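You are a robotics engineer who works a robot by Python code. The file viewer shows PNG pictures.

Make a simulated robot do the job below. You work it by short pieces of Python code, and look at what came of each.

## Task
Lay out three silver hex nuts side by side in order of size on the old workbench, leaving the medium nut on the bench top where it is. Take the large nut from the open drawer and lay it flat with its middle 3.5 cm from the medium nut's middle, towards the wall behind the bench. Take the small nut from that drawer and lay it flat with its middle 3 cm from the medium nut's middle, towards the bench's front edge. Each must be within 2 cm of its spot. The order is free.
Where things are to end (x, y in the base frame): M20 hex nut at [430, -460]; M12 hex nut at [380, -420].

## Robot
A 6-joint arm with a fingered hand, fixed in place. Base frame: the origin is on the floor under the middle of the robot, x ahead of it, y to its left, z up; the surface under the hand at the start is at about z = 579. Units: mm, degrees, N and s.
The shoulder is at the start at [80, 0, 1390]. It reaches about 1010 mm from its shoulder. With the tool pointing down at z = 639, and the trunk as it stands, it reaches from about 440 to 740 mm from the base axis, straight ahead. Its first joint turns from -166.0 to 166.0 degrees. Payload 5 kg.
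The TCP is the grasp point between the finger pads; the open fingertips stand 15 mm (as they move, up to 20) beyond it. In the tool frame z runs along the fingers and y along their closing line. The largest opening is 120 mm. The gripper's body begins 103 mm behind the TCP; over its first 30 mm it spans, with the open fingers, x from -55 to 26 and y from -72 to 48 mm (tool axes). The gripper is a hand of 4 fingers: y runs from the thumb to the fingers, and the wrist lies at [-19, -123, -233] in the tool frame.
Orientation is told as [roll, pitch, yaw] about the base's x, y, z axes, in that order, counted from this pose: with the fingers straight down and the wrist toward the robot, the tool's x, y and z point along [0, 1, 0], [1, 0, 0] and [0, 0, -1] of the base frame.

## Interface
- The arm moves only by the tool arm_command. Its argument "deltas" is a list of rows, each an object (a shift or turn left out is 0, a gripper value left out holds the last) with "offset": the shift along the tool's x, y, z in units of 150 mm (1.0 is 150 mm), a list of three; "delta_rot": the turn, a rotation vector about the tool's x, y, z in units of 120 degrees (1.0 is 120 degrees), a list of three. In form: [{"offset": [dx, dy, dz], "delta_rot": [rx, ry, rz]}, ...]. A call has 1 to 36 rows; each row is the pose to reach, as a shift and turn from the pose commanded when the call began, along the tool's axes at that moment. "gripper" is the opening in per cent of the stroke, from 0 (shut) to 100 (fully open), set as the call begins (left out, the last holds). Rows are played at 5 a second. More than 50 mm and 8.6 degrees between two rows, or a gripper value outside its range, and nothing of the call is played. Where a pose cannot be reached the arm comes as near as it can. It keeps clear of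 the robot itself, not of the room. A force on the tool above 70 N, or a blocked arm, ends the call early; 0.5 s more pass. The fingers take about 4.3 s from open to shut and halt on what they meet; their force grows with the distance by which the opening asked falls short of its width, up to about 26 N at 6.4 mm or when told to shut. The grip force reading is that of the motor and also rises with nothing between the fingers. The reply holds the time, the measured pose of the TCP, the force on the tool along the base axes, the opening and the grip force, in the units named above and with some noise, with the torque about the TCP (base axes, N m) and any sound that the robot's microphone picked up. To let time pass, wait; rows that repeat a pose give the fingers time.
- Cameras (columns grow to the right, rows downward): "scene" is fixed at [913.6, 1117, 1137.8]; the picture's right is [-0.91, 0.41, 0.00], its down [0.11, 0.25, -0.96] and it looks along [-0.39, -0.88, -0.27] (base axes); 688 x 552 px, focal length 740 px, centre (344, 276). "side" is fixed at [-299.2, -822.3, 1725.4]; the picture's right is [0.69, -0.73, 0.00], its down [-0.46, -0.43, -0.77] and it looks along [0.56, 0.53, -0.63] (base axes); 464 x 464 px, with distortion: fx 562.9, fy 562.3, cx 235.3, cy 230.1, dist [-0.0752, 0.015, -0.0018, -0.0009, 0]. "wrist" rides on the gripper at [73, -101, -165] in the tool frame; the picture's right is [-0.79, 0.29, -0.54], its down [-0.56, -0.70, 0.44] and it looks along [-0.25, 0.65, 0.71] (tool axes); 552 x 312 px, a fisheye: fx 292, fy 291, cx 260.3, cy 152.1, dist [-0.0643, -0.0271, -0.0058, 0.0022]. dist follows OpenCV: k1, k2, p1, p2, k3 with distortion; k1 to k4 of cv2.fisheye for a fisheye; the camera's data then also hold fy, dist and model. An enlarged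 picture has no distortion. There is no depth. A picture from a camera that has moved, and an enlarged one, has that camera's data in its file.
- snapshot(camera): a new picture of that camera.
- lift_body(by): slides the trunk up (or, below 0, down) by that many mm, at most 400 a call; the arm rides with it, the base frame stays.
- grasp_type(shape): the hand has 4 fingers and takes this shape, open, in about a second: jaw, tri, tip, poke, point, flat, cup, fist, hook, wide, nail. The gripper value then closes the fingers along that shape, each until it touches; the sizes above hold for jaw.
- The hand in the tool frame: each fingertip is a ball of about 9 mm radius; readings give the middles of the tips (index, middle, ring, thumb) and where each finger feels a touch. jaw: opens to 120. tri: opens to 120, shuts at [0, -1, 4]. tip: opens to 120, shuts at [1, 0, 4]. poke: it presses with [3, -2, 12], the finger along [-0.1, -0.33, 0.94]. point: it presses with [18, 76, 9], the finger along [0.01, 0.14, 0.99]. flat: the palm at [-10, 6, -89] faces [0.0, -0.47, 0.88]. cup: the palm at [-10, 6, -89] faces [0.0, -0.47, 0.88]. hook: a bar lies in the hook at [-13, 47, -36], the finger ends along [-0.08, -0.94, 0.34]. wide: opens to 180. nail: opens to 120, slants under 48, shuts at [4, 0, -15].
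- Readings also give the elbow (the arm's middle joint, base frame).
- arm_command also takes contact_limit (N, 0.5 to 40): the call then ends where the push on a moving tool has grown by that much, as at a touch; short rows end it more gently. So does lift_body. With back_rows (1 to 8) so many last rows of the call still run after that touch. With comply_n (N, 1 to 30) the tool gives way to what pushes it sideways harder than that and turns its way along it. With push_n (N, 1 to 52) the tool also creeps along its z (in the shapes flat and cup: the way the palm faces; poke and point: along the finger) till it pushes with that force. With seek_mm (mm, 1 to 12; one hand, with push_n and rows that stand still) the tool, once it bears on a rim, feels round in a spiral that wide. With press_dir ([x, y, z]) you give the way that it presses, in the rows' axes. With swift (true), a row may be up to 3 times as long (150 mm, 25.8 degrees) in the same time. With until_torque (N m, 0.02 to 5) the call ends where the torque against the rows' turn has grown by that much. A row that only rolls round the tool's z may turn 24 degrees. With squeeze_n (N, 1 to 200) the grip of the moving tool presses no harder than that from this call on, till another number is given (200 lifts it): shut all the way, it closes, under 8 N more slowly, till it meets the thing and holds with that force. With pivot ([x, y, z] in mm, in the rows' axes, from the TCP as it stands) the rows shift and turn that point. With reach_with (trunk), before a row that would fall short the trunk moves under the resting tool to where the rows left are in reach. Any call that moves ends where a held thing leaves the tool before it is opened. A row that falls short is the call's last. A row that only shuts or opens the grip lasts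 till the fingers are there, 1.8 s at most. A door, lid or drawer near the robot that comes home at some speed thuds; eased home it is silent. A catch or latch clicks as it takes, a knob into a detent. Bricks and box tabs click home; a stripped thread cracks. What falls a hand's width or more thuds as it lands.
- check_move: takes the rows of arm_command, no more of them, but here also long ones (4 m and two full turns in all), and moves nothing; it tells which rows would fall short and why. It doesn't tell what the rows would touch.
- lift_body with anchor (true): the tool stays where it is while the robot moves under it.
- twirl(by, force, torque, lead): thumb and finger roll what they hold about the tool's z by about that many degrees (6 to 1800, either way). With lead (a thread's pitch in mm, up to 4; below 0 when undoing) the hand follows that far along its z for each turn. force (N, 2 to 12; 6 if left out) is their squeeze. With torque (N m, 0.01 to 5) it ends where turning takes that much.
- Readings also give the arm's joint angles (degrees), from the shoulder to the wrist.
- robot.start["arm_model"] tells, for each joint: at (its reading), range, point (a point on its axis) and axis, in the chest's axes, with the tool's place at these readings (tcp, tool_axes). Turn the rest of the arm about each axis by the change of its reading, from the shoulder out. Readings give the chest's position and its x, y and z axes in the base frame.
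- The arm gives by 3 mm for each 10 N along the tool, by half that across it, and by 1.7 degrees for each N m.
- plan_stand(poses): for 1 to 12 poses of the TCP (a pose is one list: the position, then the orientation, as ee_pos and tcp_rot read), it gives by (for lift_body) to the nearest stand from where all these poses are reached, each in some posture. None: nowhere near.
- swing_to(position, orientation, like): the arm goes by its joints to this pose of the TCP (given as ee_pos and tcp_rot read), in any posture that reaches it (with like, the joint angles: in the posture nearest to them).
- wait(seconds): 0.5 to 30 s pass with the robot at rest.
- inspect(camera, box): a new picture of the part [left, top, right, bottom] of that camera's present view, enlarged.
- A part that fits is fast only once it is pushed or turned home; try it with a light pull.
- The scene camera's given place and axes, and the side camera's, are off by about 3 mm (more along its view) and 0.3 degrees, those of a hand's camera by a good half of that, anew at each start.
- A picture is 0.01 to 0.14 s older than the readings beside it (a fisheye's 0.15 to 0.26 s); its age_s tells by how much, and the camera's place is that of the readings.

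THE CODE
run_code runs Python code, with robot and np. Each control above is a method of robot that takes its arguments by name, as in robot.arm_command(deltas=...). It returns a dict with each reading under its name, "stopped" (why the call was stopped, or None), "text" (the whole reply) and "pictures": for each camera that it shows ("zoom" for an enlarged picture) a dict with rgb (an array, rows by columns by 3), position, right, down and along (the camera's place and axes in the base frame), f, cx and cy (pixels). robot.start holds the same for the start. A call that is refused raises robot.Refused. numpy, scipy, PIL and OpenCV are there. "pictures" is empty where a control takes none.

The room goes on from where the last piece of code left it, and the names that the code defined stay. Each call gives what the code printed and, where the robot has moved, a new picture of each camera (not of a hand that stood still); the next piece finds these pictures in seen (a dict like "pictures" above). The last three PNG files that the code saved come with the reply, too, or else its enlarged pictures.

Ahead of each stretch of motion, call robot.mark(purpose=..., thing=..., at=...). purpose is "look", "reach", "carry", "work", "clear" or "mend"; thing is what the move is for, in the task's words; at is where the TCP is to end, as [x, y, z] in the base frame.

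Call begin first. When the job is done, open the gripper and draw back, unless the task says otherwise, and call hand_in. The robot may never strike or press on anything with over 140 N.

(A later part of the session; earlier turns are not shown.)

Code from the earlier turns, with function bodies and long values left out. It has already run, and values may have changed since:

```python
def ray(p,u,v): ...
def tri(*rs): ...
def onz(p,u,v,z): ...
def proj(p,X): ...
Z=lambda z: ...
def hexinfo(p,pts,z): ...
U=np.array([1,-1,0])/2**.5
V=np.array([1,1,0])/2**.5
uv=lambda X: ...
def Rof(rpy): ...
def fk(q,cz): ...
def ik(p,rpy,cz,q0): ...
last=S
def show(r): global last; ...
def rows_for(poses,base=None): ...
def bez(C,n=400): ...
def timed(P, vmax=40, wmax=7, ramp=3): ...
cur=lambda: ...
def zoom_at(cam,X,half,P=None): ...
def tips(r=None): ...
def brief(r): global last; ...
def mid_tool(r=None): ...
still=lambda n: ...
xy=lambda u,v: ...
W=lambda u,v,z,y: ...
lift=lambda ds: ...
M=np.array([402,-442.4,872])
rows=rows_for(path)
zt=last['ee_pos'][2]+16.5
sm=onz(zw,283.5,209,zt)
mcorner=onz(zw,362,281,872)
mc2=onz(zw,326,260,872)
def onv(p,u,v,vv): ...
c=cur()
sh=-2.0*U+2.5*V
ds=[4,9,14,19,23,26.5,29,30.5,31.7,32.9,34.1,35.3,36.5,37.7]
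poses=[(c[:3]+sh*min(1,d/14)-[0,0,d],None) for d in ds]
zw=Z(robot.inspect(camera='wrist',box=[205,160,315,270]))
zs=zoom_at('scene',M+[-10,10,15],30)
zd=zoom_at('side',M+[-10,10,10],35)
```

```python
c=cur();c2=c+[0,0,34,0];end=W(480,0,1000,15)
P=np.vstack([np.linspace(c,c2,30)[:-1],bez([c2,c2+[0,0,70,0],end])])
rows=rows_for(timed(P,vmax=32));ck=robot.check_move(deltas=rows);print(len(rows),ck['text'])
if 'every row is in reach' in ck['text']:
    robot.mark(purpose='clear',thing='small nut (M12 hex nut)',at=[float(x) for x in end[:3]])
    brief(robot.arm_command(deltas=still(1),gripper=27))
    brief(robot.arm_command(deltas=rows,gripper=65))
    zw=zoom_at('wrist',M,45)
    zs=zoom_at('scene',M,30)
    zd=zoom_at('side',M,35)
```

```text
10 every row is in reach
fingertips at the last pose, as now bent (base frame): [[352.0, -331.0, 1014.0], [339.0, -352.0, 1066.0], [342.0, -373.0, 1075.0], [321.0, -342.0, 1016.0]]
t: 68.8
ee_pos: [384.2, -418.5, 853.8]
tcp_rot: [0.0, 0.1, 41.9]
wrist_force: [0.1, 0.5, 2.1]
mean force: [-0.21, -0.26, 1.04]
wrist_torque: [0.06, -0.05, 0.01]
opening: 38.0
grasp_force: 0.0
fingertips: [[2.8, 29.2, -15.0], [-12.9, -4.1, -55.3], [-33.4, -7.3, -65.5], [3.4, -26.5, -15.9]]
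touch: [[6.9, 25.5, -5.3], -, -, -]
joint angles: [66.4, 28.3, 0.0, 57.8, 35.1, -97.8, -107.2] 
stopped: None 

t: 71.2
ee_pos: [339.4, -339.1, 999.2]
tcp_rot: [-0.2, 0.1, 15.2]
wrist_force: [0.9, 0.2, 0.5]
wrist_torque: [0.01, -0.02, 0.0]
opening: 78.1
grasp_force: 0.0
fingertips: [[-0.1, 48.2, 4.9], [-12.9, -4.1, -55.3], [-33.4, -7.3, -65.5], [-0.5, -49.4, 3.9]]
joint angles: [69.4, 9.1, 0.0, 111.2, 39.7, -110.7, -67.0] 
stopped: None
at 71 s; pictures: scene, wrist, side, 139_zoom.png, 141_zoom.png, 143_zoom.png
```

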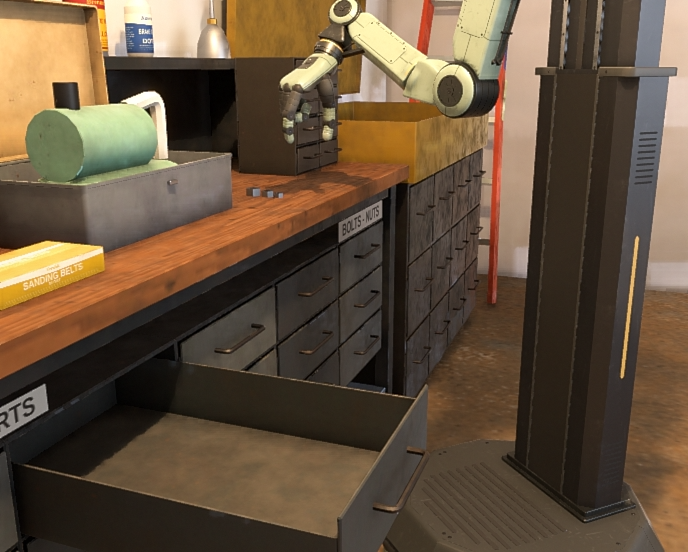

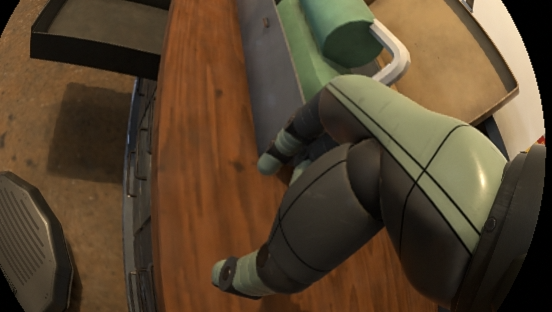

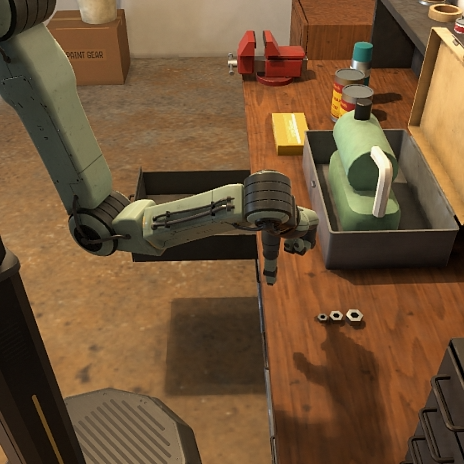

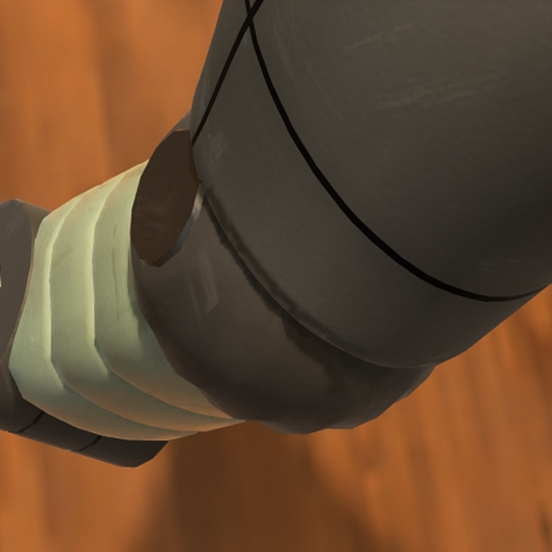

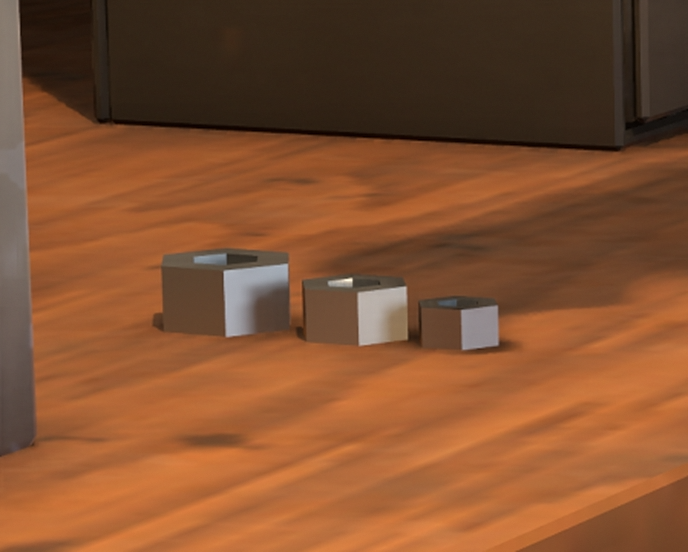

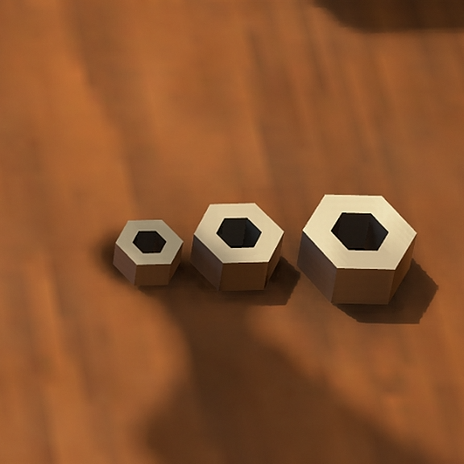

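```python
l=tri(ray(zs,225,258.5),ray(zd,360,231))[0]
m=tri(ray(zs,354,282.5),ray(zd,238,233))[0]
s=tri(ray(zs,458,302),ray(zd,149,242))[0]
print(l,m,s,uv(l-m),uv(s-m))
```

```text
[ 425.3 -470.8  875.7] [ 401.8 -442.4  872.4] [ 382.3 -423.1  869.3] [36.7 -3.5  3.3] [-27.5  -0.1  -3.1]
at 71 s; pictures: none, as the robot has not moved
```

Request:
hand_in()

```text
Handed in.
```

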